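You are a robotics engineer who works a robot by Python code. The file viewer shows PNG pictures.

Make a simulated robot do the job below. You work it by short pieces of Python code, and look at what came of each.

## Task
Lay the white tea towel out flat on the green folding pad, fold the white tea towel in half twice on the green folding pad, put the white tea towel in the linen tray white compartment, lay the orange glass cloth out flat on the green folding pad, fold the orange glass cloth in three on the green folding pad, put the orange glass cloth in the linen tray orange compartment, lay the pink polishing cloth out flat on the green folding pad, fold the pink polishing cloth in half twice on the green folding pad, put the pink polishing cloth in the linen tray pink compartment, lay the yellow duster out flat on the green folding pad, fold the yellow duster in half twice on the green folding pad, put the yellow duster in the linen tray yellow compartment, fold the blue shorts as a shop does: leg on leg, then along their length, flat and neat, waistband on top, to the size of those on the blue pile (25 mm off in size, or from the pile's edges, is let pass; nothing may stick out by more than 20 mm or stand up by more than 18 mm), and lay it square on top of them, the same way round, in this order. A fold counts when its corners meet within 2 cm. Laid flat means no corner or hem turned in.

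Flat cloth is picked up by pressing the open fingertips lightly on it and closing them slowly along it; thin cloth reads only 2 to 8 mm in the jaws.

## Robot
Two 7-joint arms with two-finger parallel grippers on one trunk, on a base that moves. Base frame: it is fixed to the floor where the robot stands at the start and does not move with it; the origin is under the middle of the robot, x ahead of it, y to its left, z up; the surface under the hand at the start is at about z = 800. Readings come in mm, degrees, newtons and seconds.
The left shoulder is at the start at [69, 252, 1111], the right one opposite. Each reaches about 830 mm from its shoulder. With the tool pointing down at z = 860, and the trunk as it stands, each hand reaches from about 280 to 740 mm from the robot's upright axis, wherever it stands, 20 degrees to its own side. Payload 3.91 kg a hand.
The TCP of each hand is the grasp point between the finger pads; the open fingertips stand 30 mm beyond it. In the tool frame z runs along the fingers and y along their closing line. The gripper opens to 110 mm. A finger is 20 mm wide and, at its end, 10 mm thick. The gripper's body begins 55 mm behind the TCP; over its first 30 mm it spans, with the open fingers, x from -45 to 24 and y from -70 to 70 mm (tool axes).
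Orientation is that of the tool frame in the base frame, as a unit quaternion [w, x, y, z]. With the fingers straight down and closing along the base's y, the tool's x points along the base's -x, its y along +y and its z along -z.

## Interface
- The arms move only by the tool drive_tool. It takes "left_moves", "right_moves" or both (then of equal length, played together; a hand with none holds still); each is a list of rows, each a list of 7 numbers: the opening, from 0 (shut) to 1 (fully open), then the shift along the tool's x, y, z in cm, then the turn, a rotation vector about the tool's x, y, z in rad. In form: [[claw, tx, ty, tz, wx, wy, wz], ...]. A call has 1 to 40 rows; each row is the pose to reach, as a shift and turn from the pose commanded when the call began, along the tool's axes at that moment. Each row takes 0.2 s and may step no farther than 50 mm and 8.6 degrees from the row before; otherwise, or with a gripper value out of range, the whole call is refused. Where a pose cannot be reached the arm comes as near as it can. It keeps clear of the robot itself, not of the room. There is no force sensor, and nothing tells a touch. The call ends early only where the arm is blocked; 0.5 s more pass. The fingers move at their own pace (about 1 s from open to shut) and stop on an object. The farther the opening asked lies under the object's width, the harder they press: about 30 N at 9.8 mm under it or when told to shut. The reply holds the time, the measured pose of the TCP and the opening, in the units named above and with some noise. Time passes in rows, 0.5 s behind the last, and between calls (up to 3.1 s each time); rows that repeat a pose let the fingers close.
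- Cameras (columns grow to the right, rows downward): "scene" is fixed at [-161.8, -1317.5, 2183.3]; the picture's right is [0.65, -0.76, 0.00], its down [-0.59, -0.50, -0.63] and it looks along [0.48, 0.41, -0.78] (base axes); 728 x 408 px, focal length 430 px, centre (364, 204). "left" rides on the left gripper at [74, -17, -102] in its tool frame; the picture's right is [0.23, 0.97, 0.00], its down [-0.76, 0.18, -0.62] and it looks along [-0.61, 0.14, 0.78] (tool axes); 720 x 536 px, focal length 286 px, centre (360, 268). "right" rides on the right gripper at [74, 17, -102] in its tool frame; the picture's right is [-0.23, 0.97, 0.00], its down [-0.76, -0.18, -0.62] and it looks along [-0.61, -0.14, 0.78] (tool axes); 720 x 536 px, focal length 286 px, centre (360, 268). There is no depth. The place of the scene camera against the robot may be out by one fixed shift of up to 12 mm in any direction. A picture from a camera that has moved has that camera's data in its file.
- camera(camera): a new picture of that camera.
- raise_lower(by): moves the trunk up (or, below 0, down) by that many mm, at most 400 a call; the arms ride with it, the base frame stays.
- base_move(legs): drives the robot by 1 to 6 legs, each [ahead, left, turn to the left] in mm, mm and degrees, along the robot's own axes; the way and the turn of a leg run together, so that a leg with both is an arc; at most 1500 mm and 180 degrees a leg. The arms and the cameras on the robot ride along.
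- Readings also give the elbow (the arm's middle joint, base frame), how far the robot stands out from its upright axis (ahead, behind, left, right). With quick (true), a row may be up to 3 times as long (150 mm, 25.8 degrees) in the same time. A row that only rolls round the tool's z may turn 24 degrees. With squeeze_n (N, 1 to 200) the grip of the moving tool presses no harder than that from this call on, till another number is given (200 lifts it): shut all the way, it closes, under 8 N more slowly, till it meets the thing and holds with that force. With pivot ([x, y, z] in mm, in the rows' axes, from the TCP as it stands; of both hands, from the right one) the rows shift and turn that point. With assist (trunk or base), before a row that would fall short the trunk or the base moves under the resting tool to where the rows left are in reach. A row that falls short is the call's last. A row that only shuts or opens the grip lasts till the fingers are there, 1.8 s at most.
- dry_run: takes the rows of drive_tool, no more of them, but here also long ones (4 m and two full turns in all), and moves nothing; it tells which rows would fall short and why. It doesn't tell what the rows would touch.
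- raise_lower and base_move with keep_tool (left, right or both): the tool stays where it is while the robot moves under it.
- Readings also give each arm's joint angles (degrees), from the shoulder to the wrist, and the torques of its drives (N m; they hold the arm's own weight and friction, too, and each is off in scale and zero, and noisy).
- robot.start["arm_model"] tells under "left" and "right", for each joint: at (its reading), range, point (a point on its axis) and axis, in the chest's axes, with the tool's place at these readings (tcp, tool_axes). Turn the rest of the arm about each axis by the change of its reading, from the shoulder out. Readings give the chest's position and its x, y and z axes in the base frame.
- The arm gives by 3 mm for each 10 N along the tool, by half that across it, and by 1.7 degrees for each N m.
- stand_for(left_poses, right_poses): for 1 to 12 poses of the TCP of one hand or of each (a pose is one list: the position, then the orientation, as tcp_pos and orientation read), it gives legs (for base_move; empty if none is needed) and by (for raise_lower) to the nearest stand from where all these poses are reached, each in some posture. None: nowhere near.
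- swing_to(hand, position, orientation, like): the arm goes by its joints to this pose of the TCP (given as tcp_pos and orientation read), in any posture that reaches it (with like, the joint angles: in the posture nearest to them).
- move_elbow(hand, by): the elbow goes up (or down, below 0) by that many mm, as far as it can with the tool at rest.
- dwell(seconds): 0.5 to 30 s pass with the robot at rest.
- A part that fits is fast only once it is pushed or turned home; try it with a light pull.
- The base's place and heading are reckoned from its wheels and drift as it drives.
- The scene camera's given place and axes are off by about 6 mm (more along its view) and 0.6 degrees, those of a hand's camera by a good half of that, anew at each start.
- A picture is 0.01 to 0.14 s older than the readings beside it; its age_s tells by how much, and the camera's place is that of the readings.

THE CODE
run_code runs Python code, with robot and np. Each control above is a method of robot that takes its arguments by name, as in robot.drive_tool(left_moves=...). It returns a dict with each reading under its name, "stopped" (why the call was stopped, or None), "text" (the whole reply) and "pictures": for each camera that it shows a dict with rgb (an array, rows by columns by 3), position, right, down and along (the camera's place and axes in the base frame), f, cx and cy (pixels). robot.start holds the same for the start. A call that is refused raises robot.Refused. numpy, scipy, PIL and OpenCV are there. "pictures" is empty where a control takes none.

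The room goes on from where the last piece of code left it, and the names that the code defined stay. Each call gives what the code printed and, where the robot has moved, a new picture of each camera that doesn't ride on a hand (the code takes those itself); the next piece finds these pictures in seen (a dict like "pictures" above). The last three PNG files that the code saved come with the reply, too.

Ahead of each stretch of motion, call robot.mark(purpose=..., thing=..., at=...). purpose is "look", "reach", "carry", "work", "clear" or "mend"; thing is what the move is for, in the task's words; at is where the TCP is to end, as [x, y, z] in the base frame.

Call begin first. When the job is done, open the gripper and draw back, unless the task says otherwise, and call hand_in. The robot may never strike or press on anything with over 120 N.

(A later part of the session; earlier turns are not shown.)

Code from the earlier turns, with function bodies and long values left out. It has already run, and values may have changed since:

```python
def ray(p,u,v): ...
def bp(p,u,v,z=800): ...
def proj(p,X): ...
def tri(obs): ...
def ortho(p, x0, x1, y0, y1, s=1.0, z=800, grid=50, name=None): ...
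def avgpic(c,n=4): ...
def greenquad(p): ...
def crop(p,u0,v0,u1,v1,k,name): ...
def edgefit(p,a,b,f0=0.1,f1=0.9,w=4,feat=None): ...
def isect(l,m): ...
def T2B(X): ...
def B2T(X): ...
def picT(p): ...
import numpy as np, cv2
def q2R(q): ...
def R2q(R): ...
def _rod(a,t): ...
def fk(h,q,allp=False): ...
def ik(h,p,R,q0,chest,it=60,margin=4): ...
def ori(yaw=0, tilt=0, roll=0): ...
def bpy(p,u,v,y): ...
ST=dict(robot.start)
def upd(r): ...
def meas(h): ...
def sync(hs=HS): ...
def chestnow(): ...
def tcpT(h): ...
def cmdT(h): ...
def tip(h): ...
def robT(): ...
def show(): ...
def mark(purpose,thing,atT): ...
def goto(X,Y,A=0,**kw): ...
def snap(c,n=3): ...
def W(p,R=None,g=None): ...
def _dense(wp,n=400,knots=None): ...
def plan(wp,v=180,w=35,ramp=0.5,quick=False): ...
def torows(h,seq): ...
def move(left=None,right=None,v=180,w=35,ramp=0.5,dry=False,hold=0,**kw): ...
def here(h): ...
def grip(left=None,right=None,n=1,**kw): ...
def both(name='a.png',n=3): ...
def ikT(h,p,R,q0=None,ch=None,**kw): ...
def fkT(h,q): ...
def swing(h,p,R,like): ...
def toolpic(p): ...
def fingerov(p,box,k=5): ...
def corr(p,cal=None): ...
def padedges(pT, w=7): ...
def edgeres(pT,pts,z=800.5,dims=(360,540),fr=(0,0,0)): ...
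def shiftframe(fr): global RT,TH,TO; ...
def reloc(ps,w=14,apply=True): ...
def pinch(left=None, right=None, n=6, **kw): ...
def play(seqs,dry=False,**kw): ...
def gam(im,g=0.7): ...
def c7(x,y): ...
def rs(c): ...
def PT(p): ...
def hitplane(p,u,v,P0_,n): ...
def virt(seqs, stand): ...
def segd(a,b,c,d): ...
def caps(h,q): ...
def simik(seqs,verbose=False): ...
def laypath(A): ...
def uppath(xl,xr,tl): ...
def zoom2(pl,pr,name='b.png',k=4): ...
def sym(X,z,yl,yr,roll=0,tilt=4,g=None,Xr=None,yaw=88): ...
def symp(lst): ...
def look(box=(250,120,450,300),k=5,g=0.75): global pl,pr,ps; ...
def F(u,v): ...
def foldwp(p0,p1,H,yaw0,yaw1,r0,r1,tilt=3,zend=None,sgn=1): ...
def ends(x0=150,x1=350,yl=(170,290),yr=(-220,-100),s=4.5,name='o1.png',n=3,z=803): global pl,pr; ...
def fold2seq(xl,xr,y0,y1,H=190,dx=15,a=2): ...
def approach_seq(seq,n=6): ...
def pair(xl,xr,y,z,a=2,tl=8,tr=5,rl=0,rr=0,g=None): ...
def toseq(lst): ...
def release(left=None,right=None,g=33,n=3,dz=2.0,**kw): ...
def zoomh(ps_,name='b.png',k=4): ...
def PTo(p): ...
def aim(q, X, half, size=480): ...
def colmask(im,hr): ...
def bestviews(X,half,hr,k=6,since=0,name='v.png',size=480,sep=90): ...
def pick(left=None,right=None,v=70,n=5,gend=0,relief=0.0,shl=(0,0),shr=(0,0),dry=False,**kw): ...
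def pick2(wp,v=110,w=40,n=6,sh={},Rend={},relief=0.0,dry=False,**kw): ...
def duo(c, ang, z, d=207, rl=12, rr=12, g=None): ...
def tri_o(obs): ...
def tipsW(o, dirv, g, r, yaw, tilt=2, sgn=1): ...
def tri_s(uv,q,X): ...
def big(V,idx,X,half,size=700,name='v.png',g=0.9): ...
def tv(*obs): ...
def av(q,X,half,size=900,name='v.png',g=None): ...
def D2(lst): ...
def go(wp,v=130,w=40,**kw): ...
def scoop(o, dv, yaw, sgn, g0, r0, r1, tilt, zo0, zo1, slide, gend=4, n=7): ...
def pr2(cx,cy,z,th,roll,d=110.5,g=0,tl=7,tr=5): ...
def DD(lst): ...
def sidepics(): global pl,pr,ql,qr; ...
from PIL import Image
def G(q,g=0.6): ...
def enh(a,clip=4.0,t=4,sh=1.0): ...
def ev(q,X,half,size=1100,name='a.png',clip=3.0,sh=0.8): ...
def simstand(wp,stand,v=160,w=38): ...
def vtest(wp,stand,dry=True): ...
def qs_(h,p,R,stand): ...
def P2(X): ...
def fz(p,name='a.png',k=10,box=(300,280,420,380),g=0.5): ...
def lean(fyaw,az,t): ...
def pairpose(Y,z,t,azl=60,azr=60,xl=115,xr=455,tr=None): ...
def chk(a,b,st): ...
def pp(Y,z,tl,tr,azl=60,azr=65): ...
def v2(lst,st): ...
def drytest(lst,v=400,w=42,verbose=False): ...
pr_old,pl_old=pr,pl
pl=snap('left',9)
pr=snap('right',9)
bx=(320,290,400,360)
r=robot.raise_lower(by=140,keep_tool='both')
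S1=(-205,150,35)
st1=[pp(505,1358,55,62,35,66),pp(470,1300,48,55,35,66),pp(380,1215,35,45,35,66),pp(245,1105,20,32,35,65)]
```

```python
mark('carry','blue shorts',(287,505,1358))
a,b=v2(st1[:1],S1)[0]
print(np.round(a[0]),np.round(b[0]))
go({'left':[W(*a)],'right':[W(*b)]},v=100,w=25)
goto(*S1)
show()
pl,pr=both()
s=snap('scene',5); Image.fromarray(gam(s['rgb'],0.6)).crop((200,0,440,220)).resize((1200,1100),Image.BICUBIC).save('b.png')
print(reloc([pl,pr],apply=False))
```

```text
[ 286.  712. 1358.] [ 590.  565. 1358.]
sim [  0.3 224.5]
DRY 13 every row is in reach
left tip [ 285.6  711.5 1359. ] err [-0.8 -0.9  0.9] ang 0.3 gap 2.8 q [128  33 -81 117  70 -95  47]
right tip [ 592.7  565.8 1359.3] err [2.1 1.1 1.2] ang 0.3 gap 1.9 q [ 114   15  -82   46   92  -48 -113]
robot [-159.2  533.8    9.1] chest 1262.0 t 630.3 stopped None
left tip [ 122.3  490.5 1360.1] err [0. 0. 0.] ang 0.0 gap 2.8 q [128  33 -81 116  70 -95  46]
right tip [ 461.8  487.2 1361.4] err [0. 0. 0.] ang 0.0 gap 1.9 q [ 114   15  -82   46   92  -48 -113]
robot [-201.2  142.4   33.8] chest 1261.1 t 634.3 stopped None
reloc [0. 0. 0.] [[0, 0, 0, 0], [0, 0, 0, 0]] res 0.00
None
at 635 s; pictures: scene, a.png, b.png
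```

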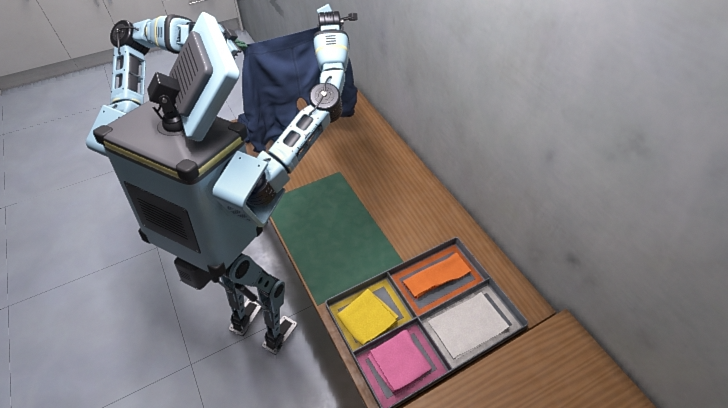

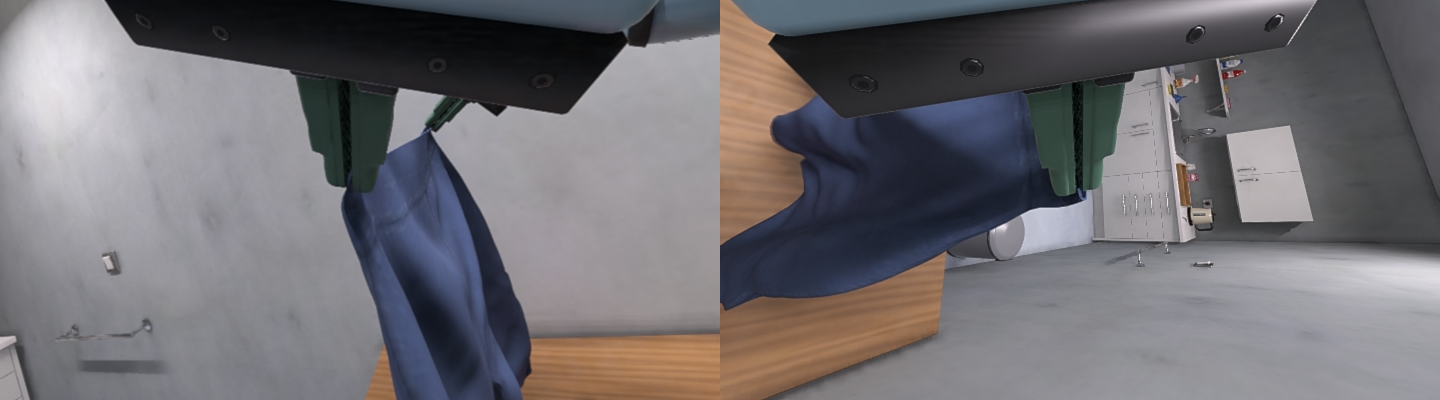

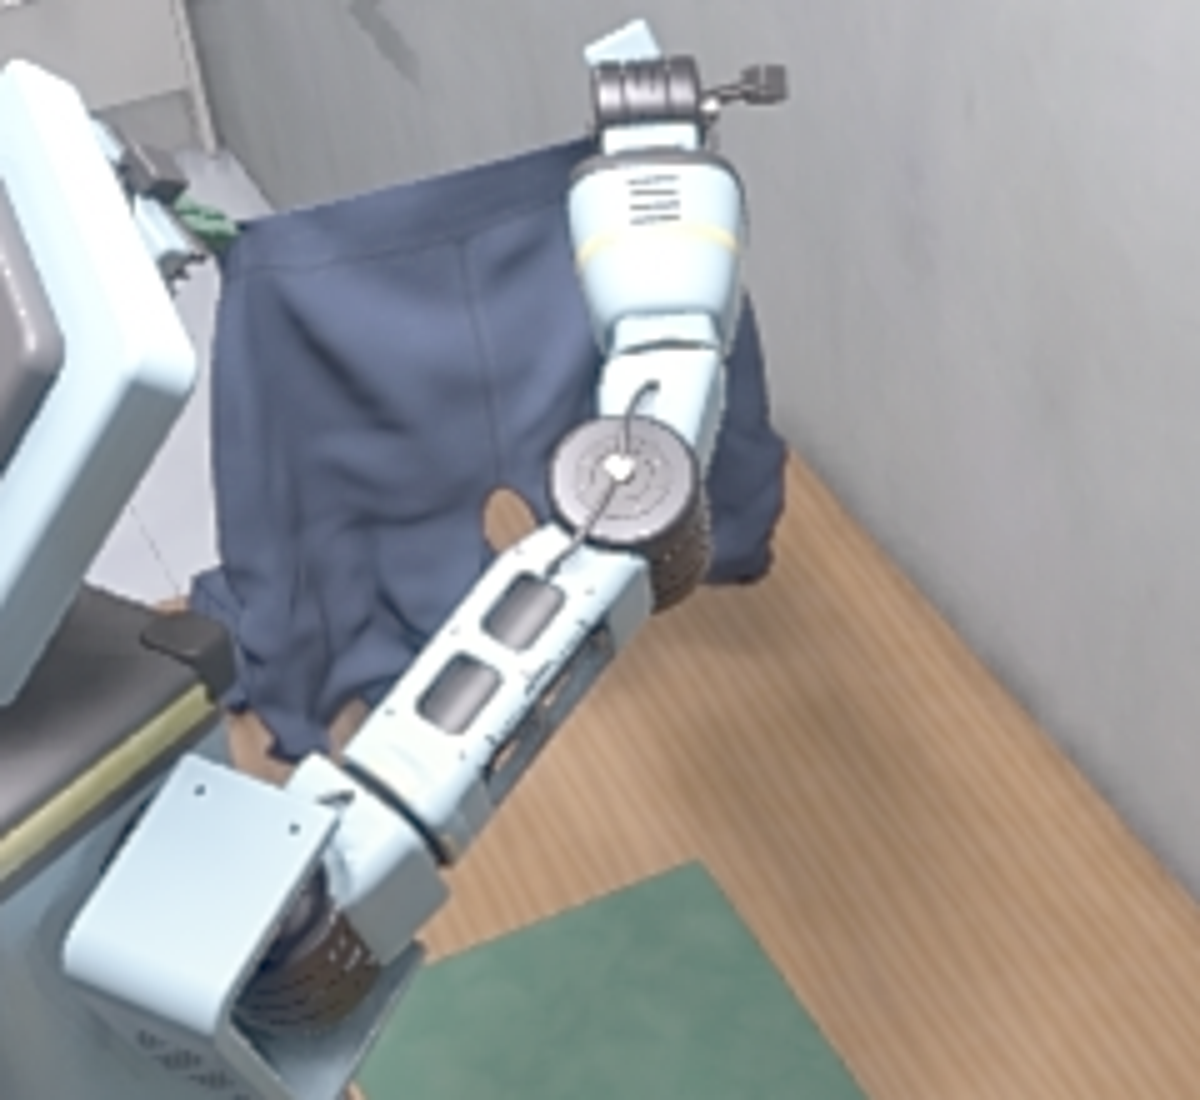

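```python
mark('work','blue shorts',(287,235,1105))
XL,XR=120,459
def run2(lst,v=130,w=35): return go({'left':[W(*a) for a,b in lst],'right':[W(*b) for a,b in lst]},v=v,w=w)
st1=[pp(478,1325,52,59,35,66),pp(440,1285,46,53,35,66),pp(360,1215,35,45,35,66),pp(235,1105,20,32,35,65)]
run2(st1,v=130)
goto(-190,-85,35,keep_tool='both'); show()
pl,pr=both()
s=snap('scene',5); Image.fromarray(gam(s['rgb'],0.6)).crop((200,40,440,260)).resize((1200,1100),Image.BICUBIC).save('b.png')
```

```text
sim [  0.3 178.6]
DRY 17 every row is in reach
left tip [ 120.1  235.4 1104.7] err [ 0.1  0.3 -0.3] ang 0.3 gap 2.4 q [108  -5 -89 106  82 -95  77]
right tip [ 457.2  234.5 1102.5] err [-1.7 -0.5 -2.4] ang 0.3 gap 1.9 q [ 102   52  -93   86   92  -60 -112]
robot [-201.2  142.3   33.8] chest 1261.0 t 639.7 stopped None
left tip [ 122.8  231.  1104.3] err [0. 0. 0.] ang 0.0 gap 2.4 q [107  29 -91 114  79 -88  50]
right tip [ 461.6  226.9 1103. ] err [0. 0. 0.] ang 0.0 gap 1.9 q [ 100   13  -89   42   91  -61 -115]
robot [-189.6  -90.2   35. ] chest 1260.9 t 645.0 stopped None
at 646 s; pictures: scene, a.png, b.png
```

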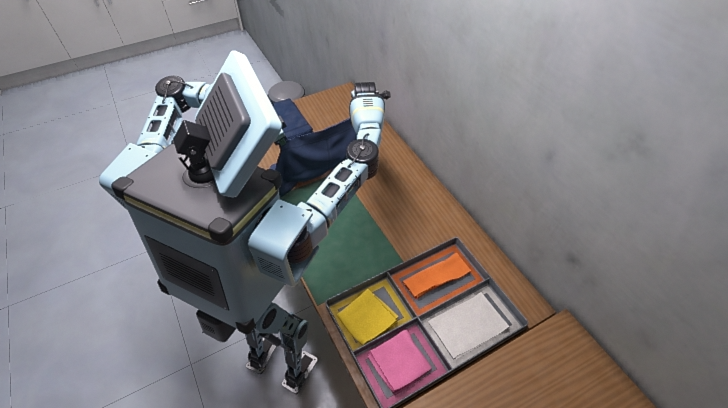

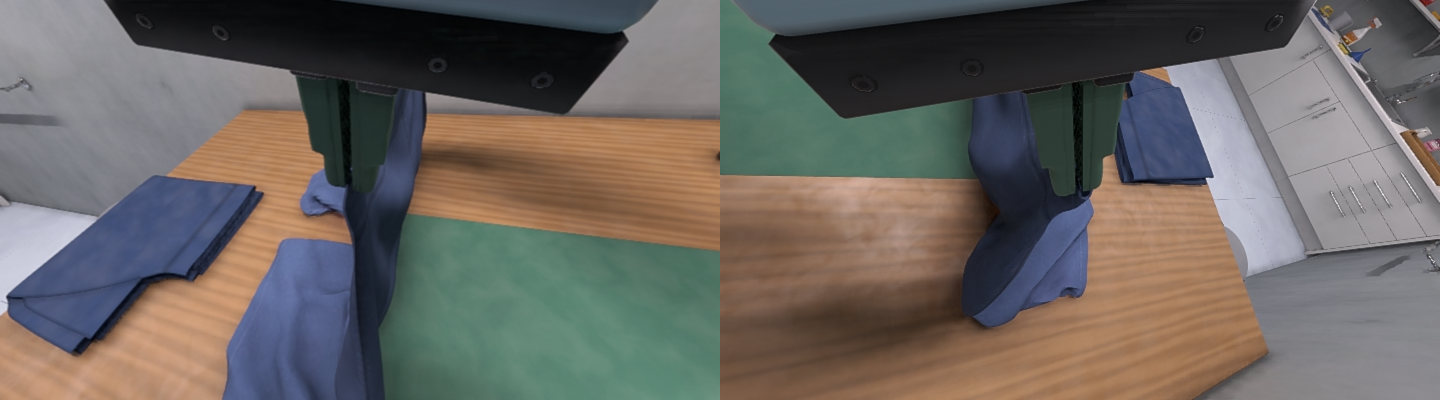

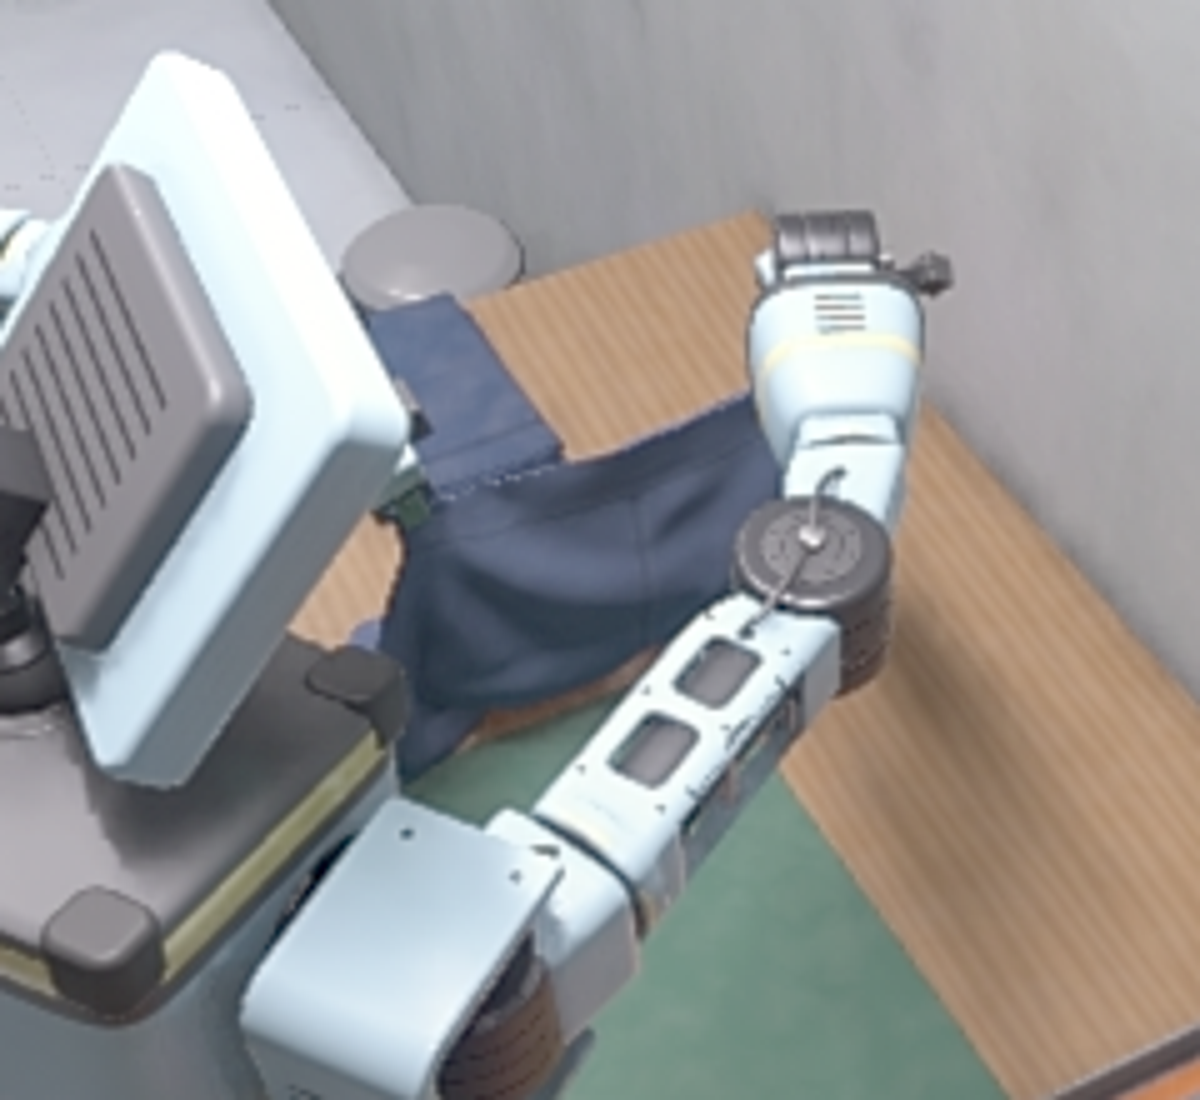

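```python
print(reloc([pl,pr],apply=False))
ql=PT(pl); qr=PT(pr)
ev(qr,(480,330,830),170,1000,'a.png'); ev(ql,(220,380,810),220,1000,'b.png')
```

```text
reloc [-2.4   0.04 -0.89] [[0, 25, 0, 0], [0, 14, 0, 0]] res 0.24
None
at 646 s; pictures: a.png, b.png
```

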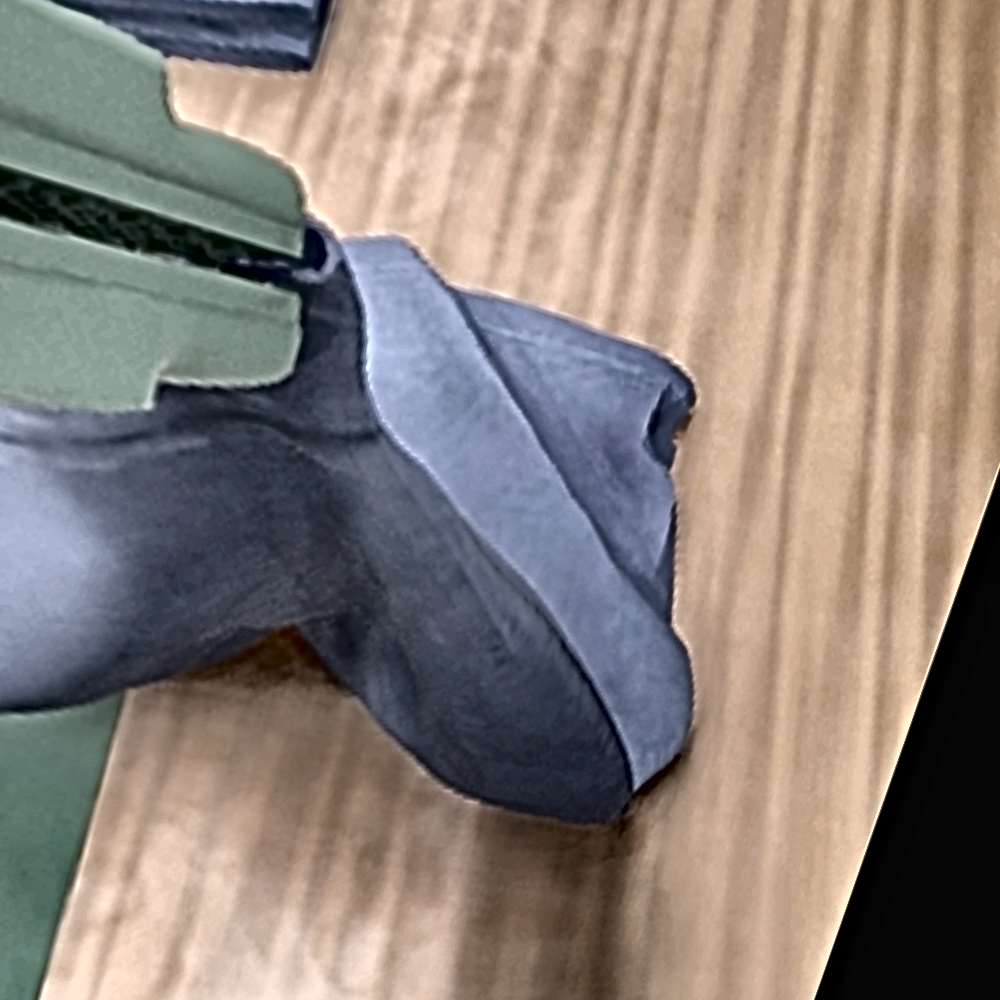

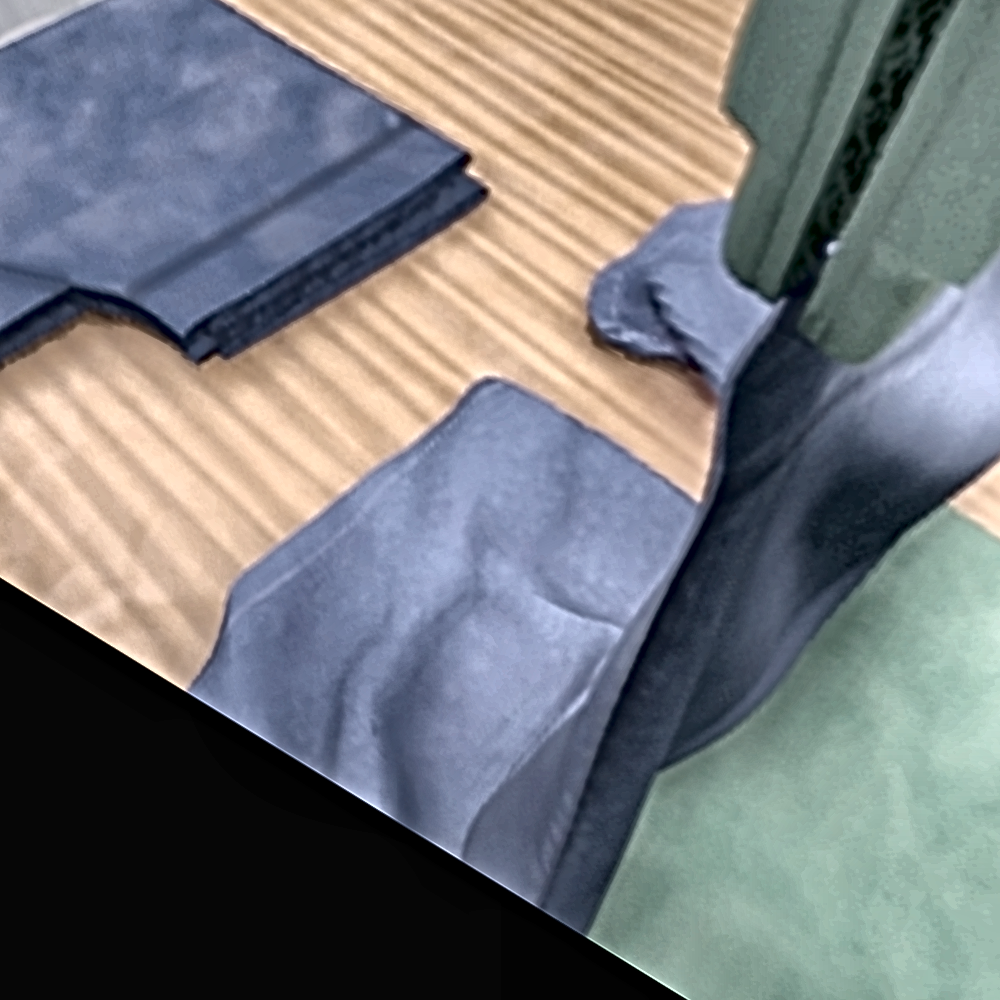

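```python
mark('work','blue shorts',(290,-35,812))
XL,XR=122,461
st2=[pp(125,1000,16,30,45,60),pp(35,890,15,26,55,55),pp(-15,830,16,24,60,60),pp(-38,812,17,24,60,62)]
run2(st2,v=120)
pl,pr=both()
s=snap('scene',5); Image.fromarray(gam(s['rgb'],0.6)).crop((220,70,440,270)).resize((1210,1100),Image.BICUBIC).save('b.png')
```

```text
sim [  0.2 190.3]
DRY 20 every row is in reach
left tip [123.2 -37.9 812.4] err [ 1.1 -0.1  0.3] ang 0.5 gap 2.4 q [  70  -17 -109   80   52  -88   72]
right tip [461.4 -36.8 812.9] err [0.4 1.2 0.9] ang 0.2 gap 1.9 q [  75   46  -99   72   82  -38 -116]
robot [-189.6  -90.3   35. ] chest 1261.0 t 651.2 stopped None
at 651 s; pictures: scene, a.png, b.png
```

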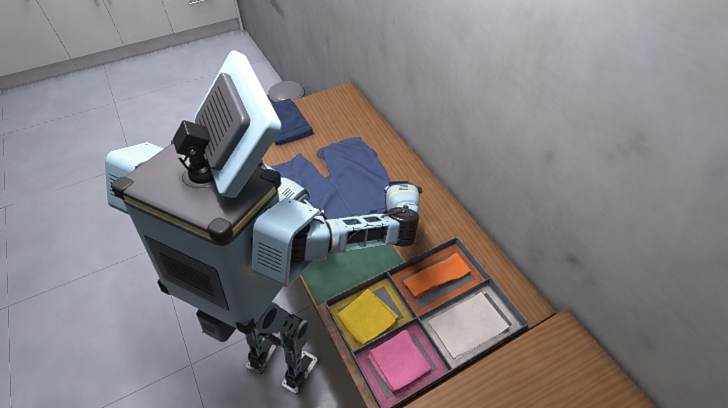

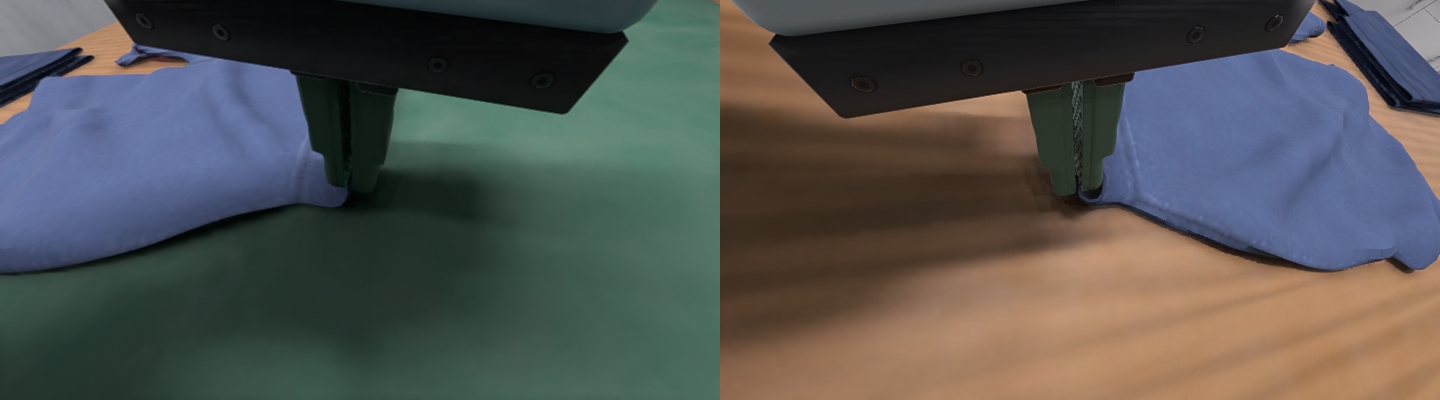

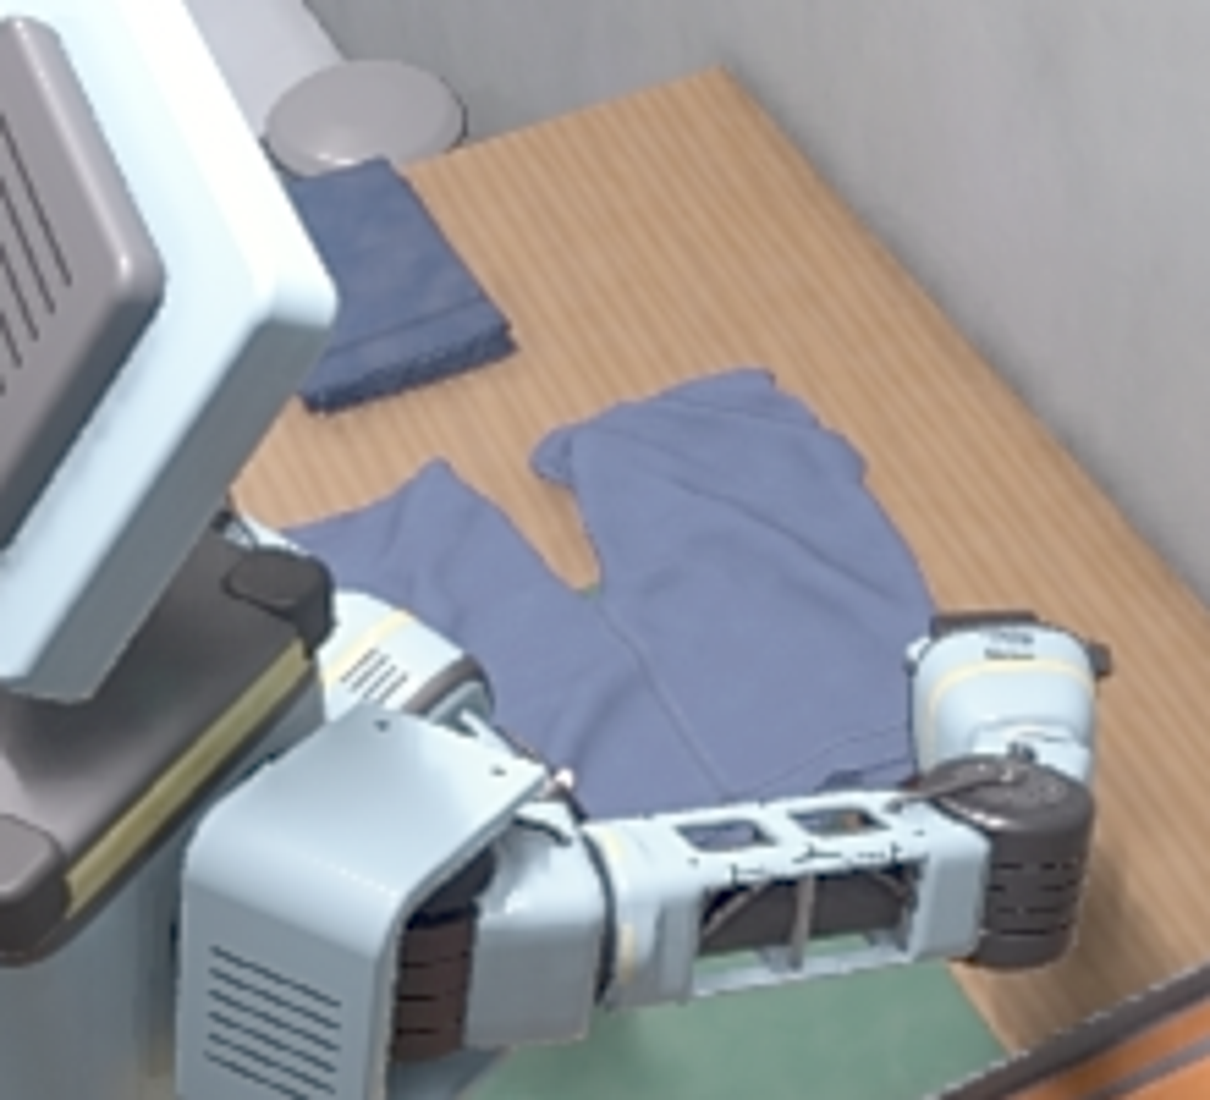

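```python
s=snap('scene',12); qs=PT(s); ql=PT(pl); qr=PT(pr)
def eo(q,x0,x1,y0,y1,sc,z=803,grid=50,name='a.png',clip=2.5,sh=0.5):
    q=dict(q); q['rgb']=enh(gam(q['rgb'],0.6),clip,6,0)
    return ortho(q,x0,x1,y0,y1,sc,z=z,grid=grid,name=name)
eo(qs,-40,660,-100,560,1.7,name='a.png')
a=eo(qr,250,640,-80,520,1.5,name=None); b=eo(ql,-40,350,-80,520,1.5,name=None)
Image.fromarray(np.vstack([a,b])).save('b.png')
```

```text
at 651 s; pictures: a.png, b.png
```

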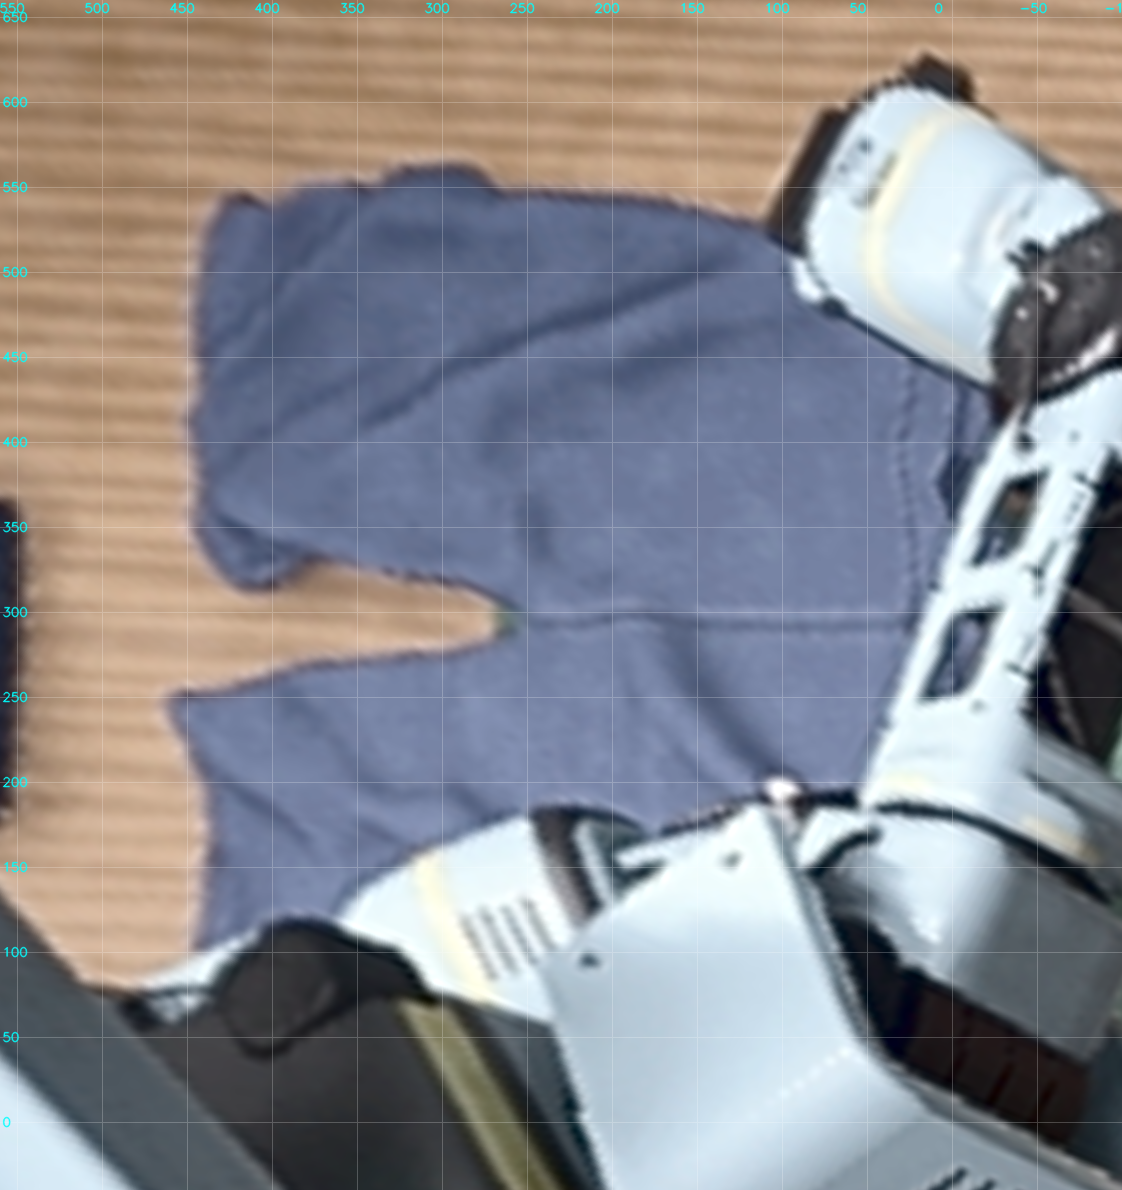

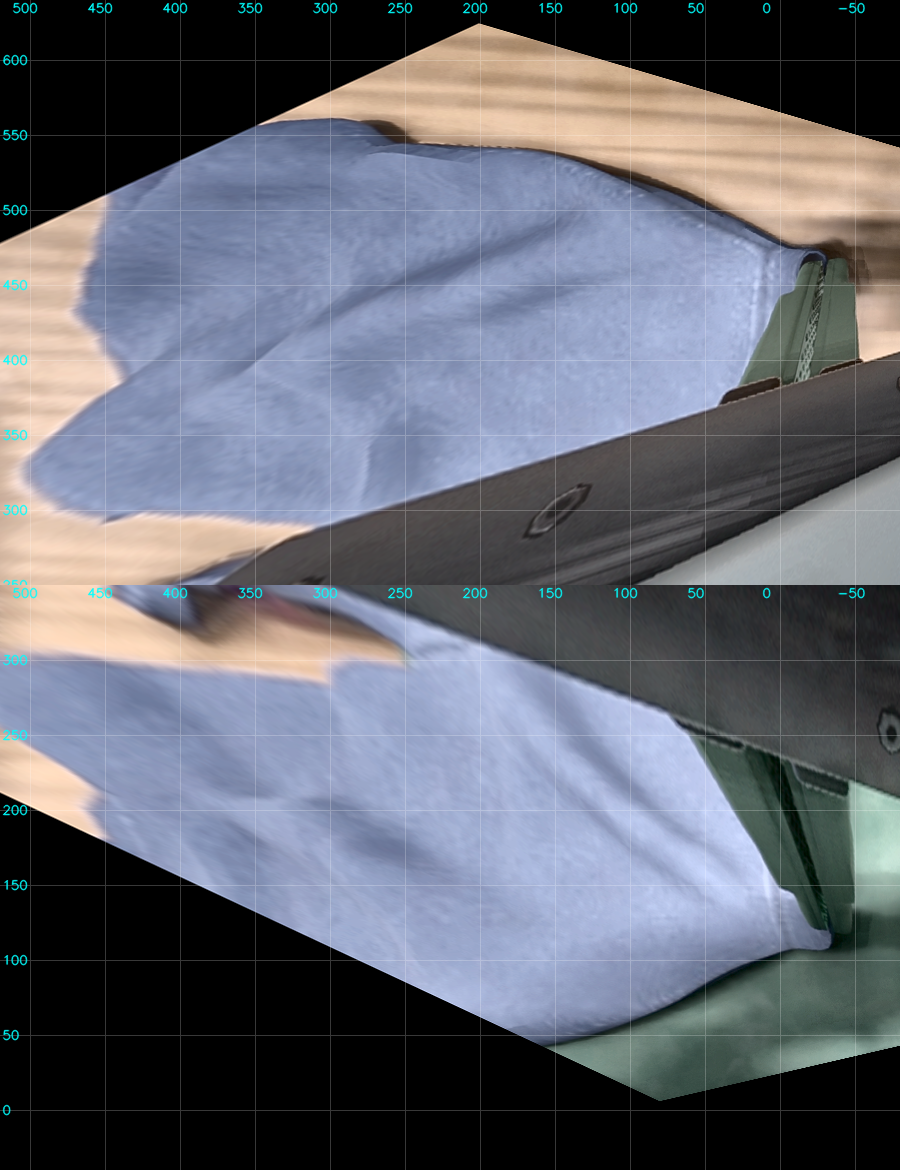

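```python
mark('clear','blue shorts',(300,120,1000))
Rl=here('left')[1]; Rr=here('right')[1]
go({'left':[W((122,-42,809),Rl,10),W((122,-50,812),Rl,24),W((122,-52,830),Rl,32),W((135,-10,900),lean(-5,55,14),45),W((165,110,1010),lean(-10,35,10),70)],
    'right':[W((461,-42,810),Rr,10),W((461,-50,813),Rr,24),W((461,-52,832),Rr,32),W((462,-20,900),lean(165,62,20),45),W((470,90,1010),lean(125,62,14),70)]},v=130,w=36)
pl,pr=both()
print(reloc([pl,pr],apply=False))
ql=PT(pl); qr=PT(pr)
a=eo(qr,-40,640,-80,520,1.5,name=None); b=eo(ql,-40,640,-80,520,1.5,name=None)
Image.fromarray(np.hstack([a,b])).save('b.png')
```

```text
sim [  0.3 173.6]
DRY 14 left hand would fall short: row 2, 3 (row 2: the arm would meet the robot's body; short by 11.0 mm and 0.0 degrees; another posture of the arm reaches the last pose; with assist the robot looks for a place from which the rows are in reach)
Traceback (most recent call last):
  File "code254", line 3, in <module>
    go({'left':[W((122,-42,809),Rl,10),W((122,-50,812),Rl,24),W((122,-52,830),Rl,32),W((135,-10,900),lean(-5,55,14),45),W((165,110,1010),lean(-10,35,10),70)],
    ~~^^^^^^^^^^^^^^^^^^^^^^^^^^^^^^^^^^^^^^^^^^^^^^^^^^^^^^^^^^^^^^^^^^^^^^^^^^^^^^^^^^^^^^^^^^^^^^^^^^^^^^^^^^^^^^^^^^^^^^^^^^^^^^^^^^^^^^^^^^^^^^^^^^^^^^^^
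  File "code162", line 5, in go
    assert 'every row' in r['text'] and 'fall short' not in r['text']
           ^^^^^^^^^^^^^^^^^^^^^^^^^^^^^^^^^^^^^^^^^^^^^^^^^^^^^^^^^^
AssertionError
at 651 s; pictures: scene
```

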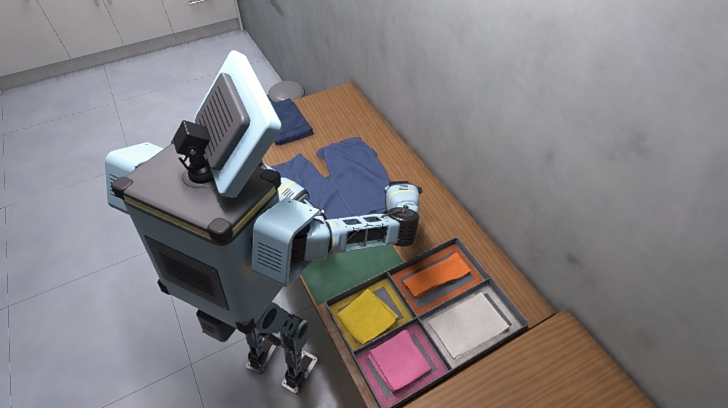

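```python
go({'left':[W((122,-40,810),lean(0,50,15),10),W((122,-45,813),lean(0,35,12),24),W((123,-45,832),lean(0,30,12),32),W((135,-5,900),lean(-5,35,12),45),W((165,110,1010),lean(-10,35,10),70)],
    'right':[W((461,-42,810),Rr,10),W((461,-50,813),Rr,24),W((461,-52,832),Rr,32),W((462,-20,900),lean(165,62,20),45),W((470,90,1010),lean(125,62,14),70)]},v=130,w=36)
pl,pr=both()
print(reloc([pl,pr],apply=False))
ql=PT(pl); qr=PT(pr)
a=eo(qr,-40,640,-80,520,1.5,name=None); b=eo(ql,-40,640,-80,520,1.5,name=None)
Image.fromarray(np.hstack([a,b])).save('b.png')
```

```text
sim [  0.3 187.3]
DRY 14 every row is in reach
left tip [ 165.7  108.6 1010.2] err [ 0.6 -1.3  0.2] ang 0.2 gap 69.2 q [ 91   8 -88  98  74 -92  45]
right tip [ 472.7   92.1 1009.2] err [ 2.6  2.1 -0.8] ang 0.2 gap 69.2 q [ 96  26 -94  54  91 -71 -62]
robot [-189.6  -90.3   35. ] chest 1260.3 t 654.6 stopped None
reloc [-2.9  -5.23 -0.79] [[2, 12, 8, 0], [0, 0, 0, 2]] res 0.46
None
at 655 s; pictures: scene, a.png, b.png
```

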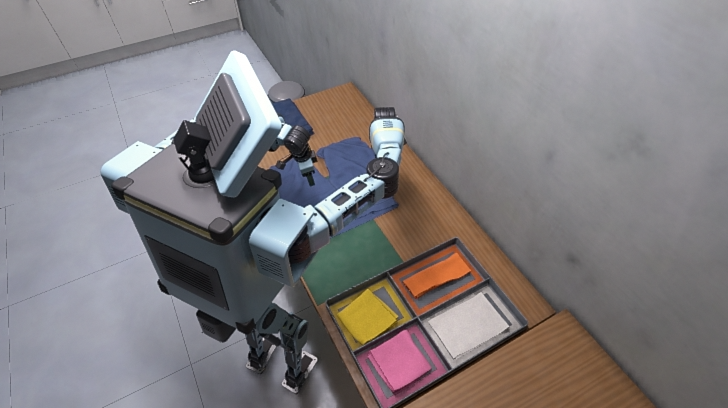

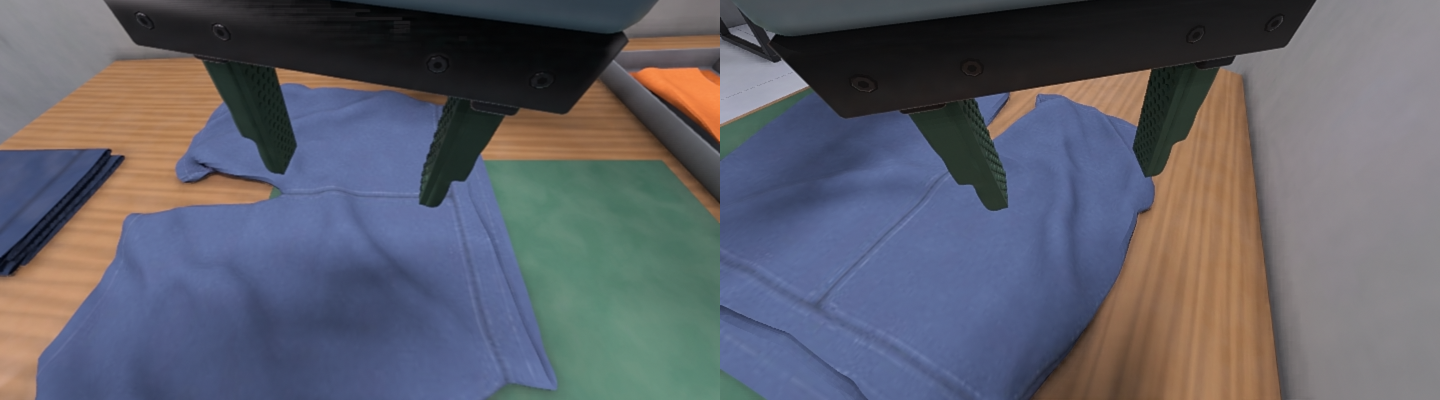

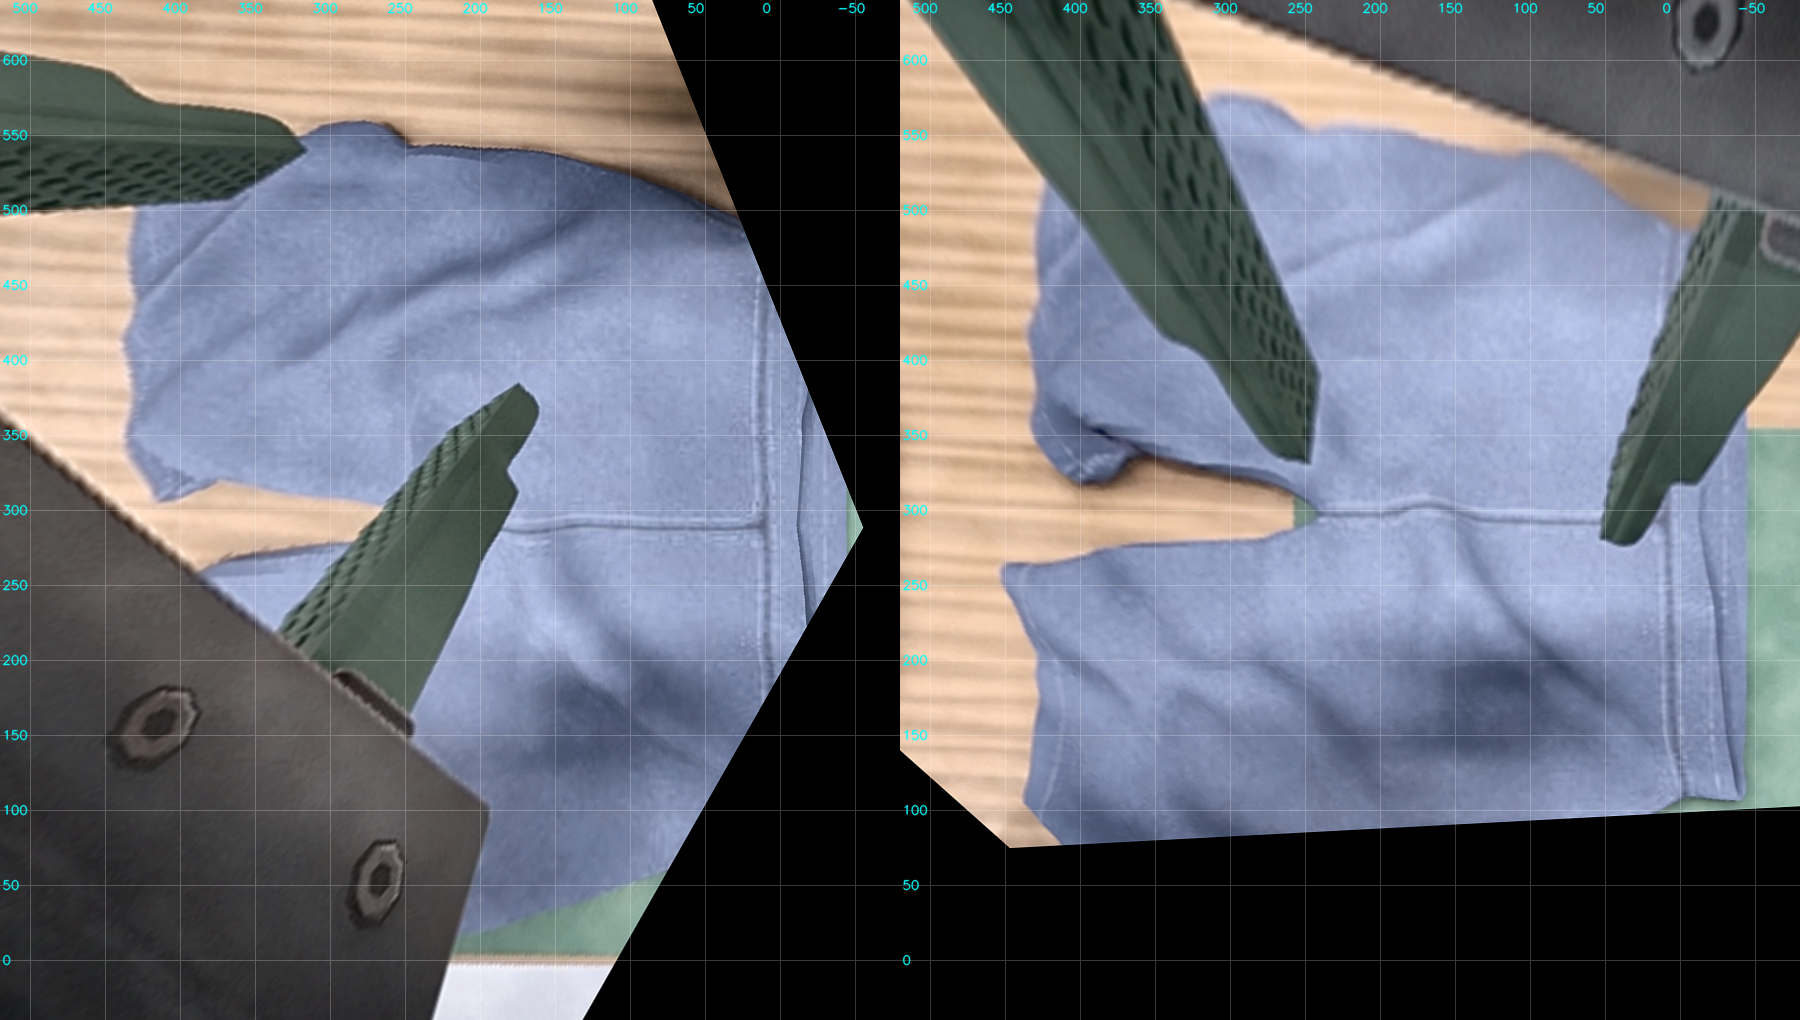

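```python
reloc([pl,pr])
pl=snap('left',12); pr=snap('right',12); ql=PT(pl); qr=PT(pr); QL4,QR4=ql,qr
ev(qr,(300,-10,805),110,900,'a.png',clip=3); ev(ql,(180,-10,805),120,900,'b.png',clip=3); ev(ql,(350,400,810),110,900,'v.png',clip=3)
```

```text
reloc [-2.9  -5.23 -0.79] [[2, 12, 8, 0], [0, 0, 0, 2]] res 0.46
at 655 s; pictures: a.png, b.png, v.png
```

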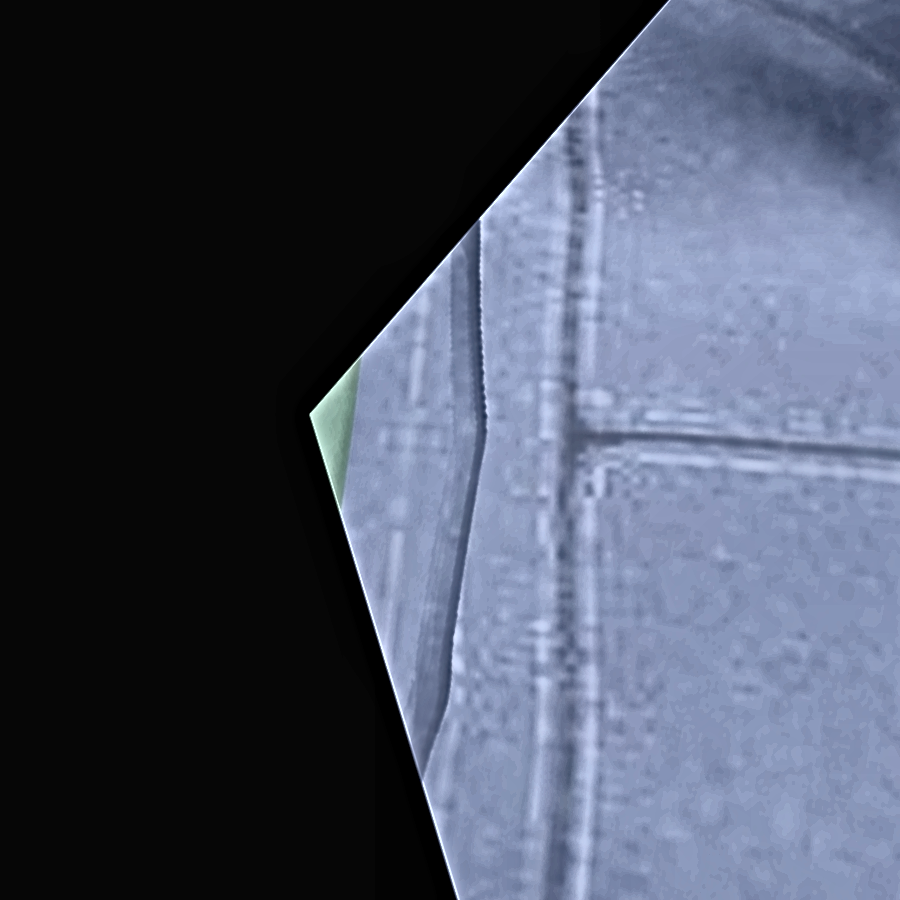

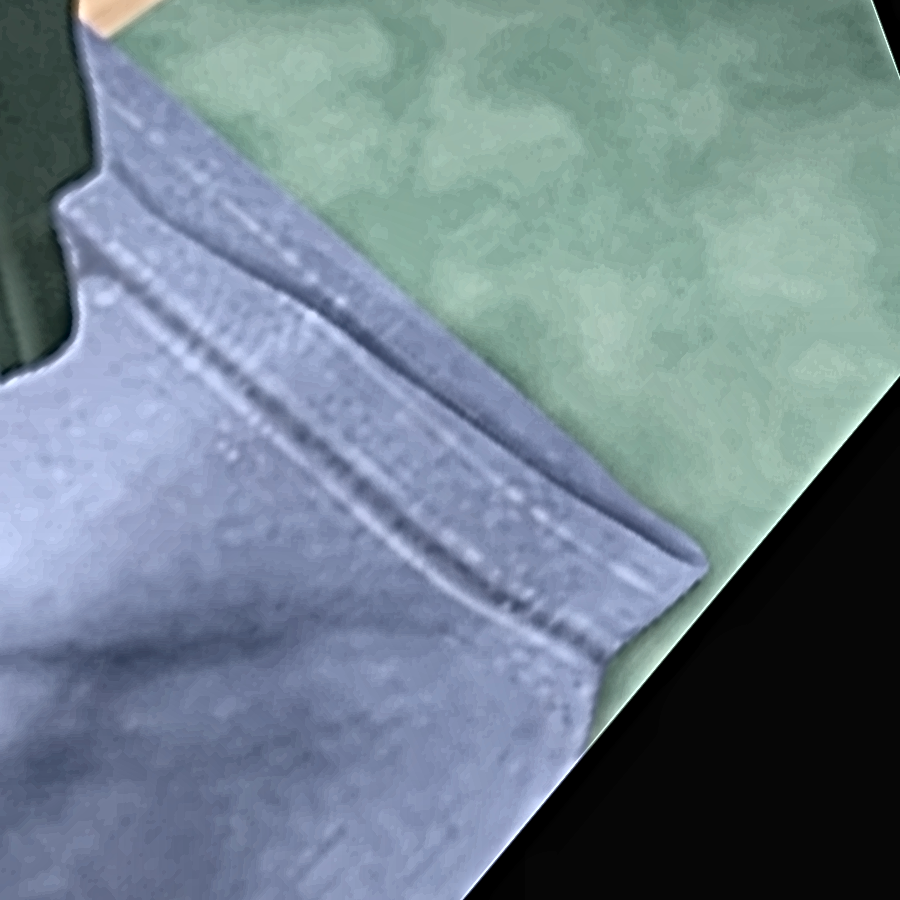

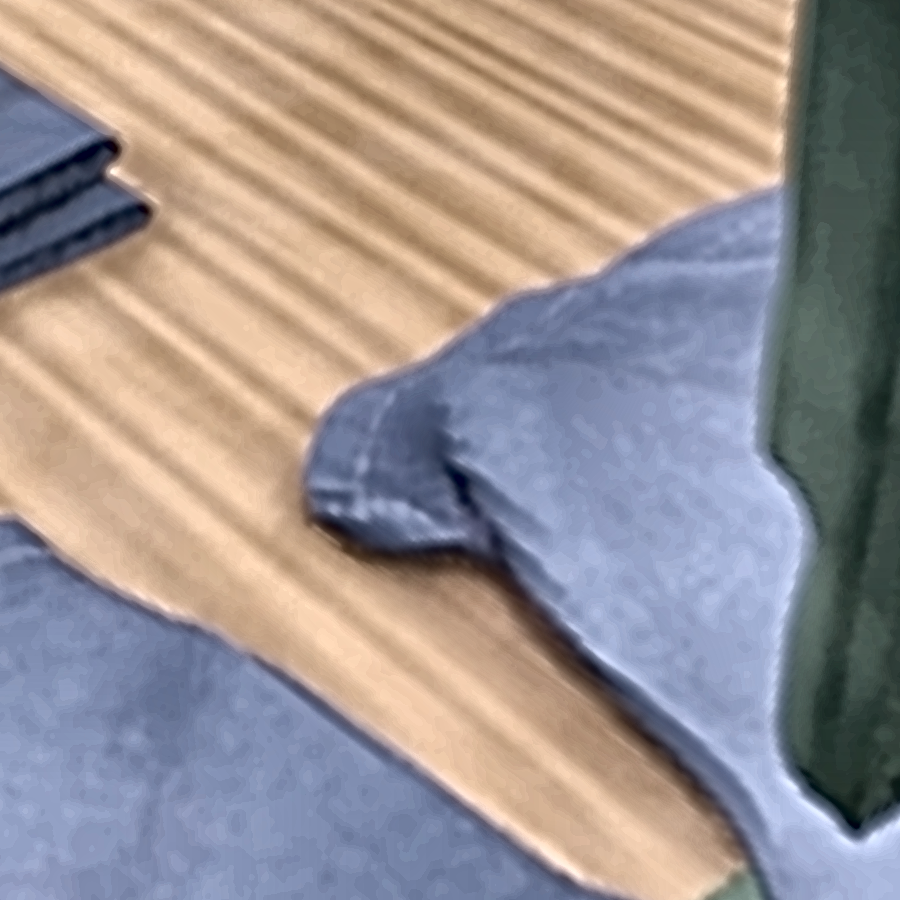

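```python
sync(['left','right'])
mark('reach','blue shorts',(300,-20,850))
go({'right':[W((380,10,920),ori(150,3,8),50),W((305,-28,850),ori(172,3,14),40)]},v=150,w=38)
pr=snap('right',12); qr=PT(pr); print(qr['position'])
V10=ev(qr,(290,-10,806),70,1100,'a.png',clip=3)
_=eo(qr,200,400,-80,60,6,z=805,grid=10,name='b.png')
```

```text
sim [  0.3 102.6]
DRY 12 every row is in reach
left tip [ 166.9  116.3 1010.2] err [-0.   0.1  0. ] ang 0.0 gap 69.2 q [ 91   8 -88  98  74 -91  45]
right tip [300.8 -29.2 851.8] err [-4.3 -1.2  1.8] ang 0.3 gap 40.6 q [  86   34 -107   85   87  -80  -84]
robot [-185.5  -87.6   35.8] chest 1260.5 t 657.3 stopped None
[384.61567688 -21.82885066 979.82856991]
at 657 s; pictures: scene, a.png, b.png
```

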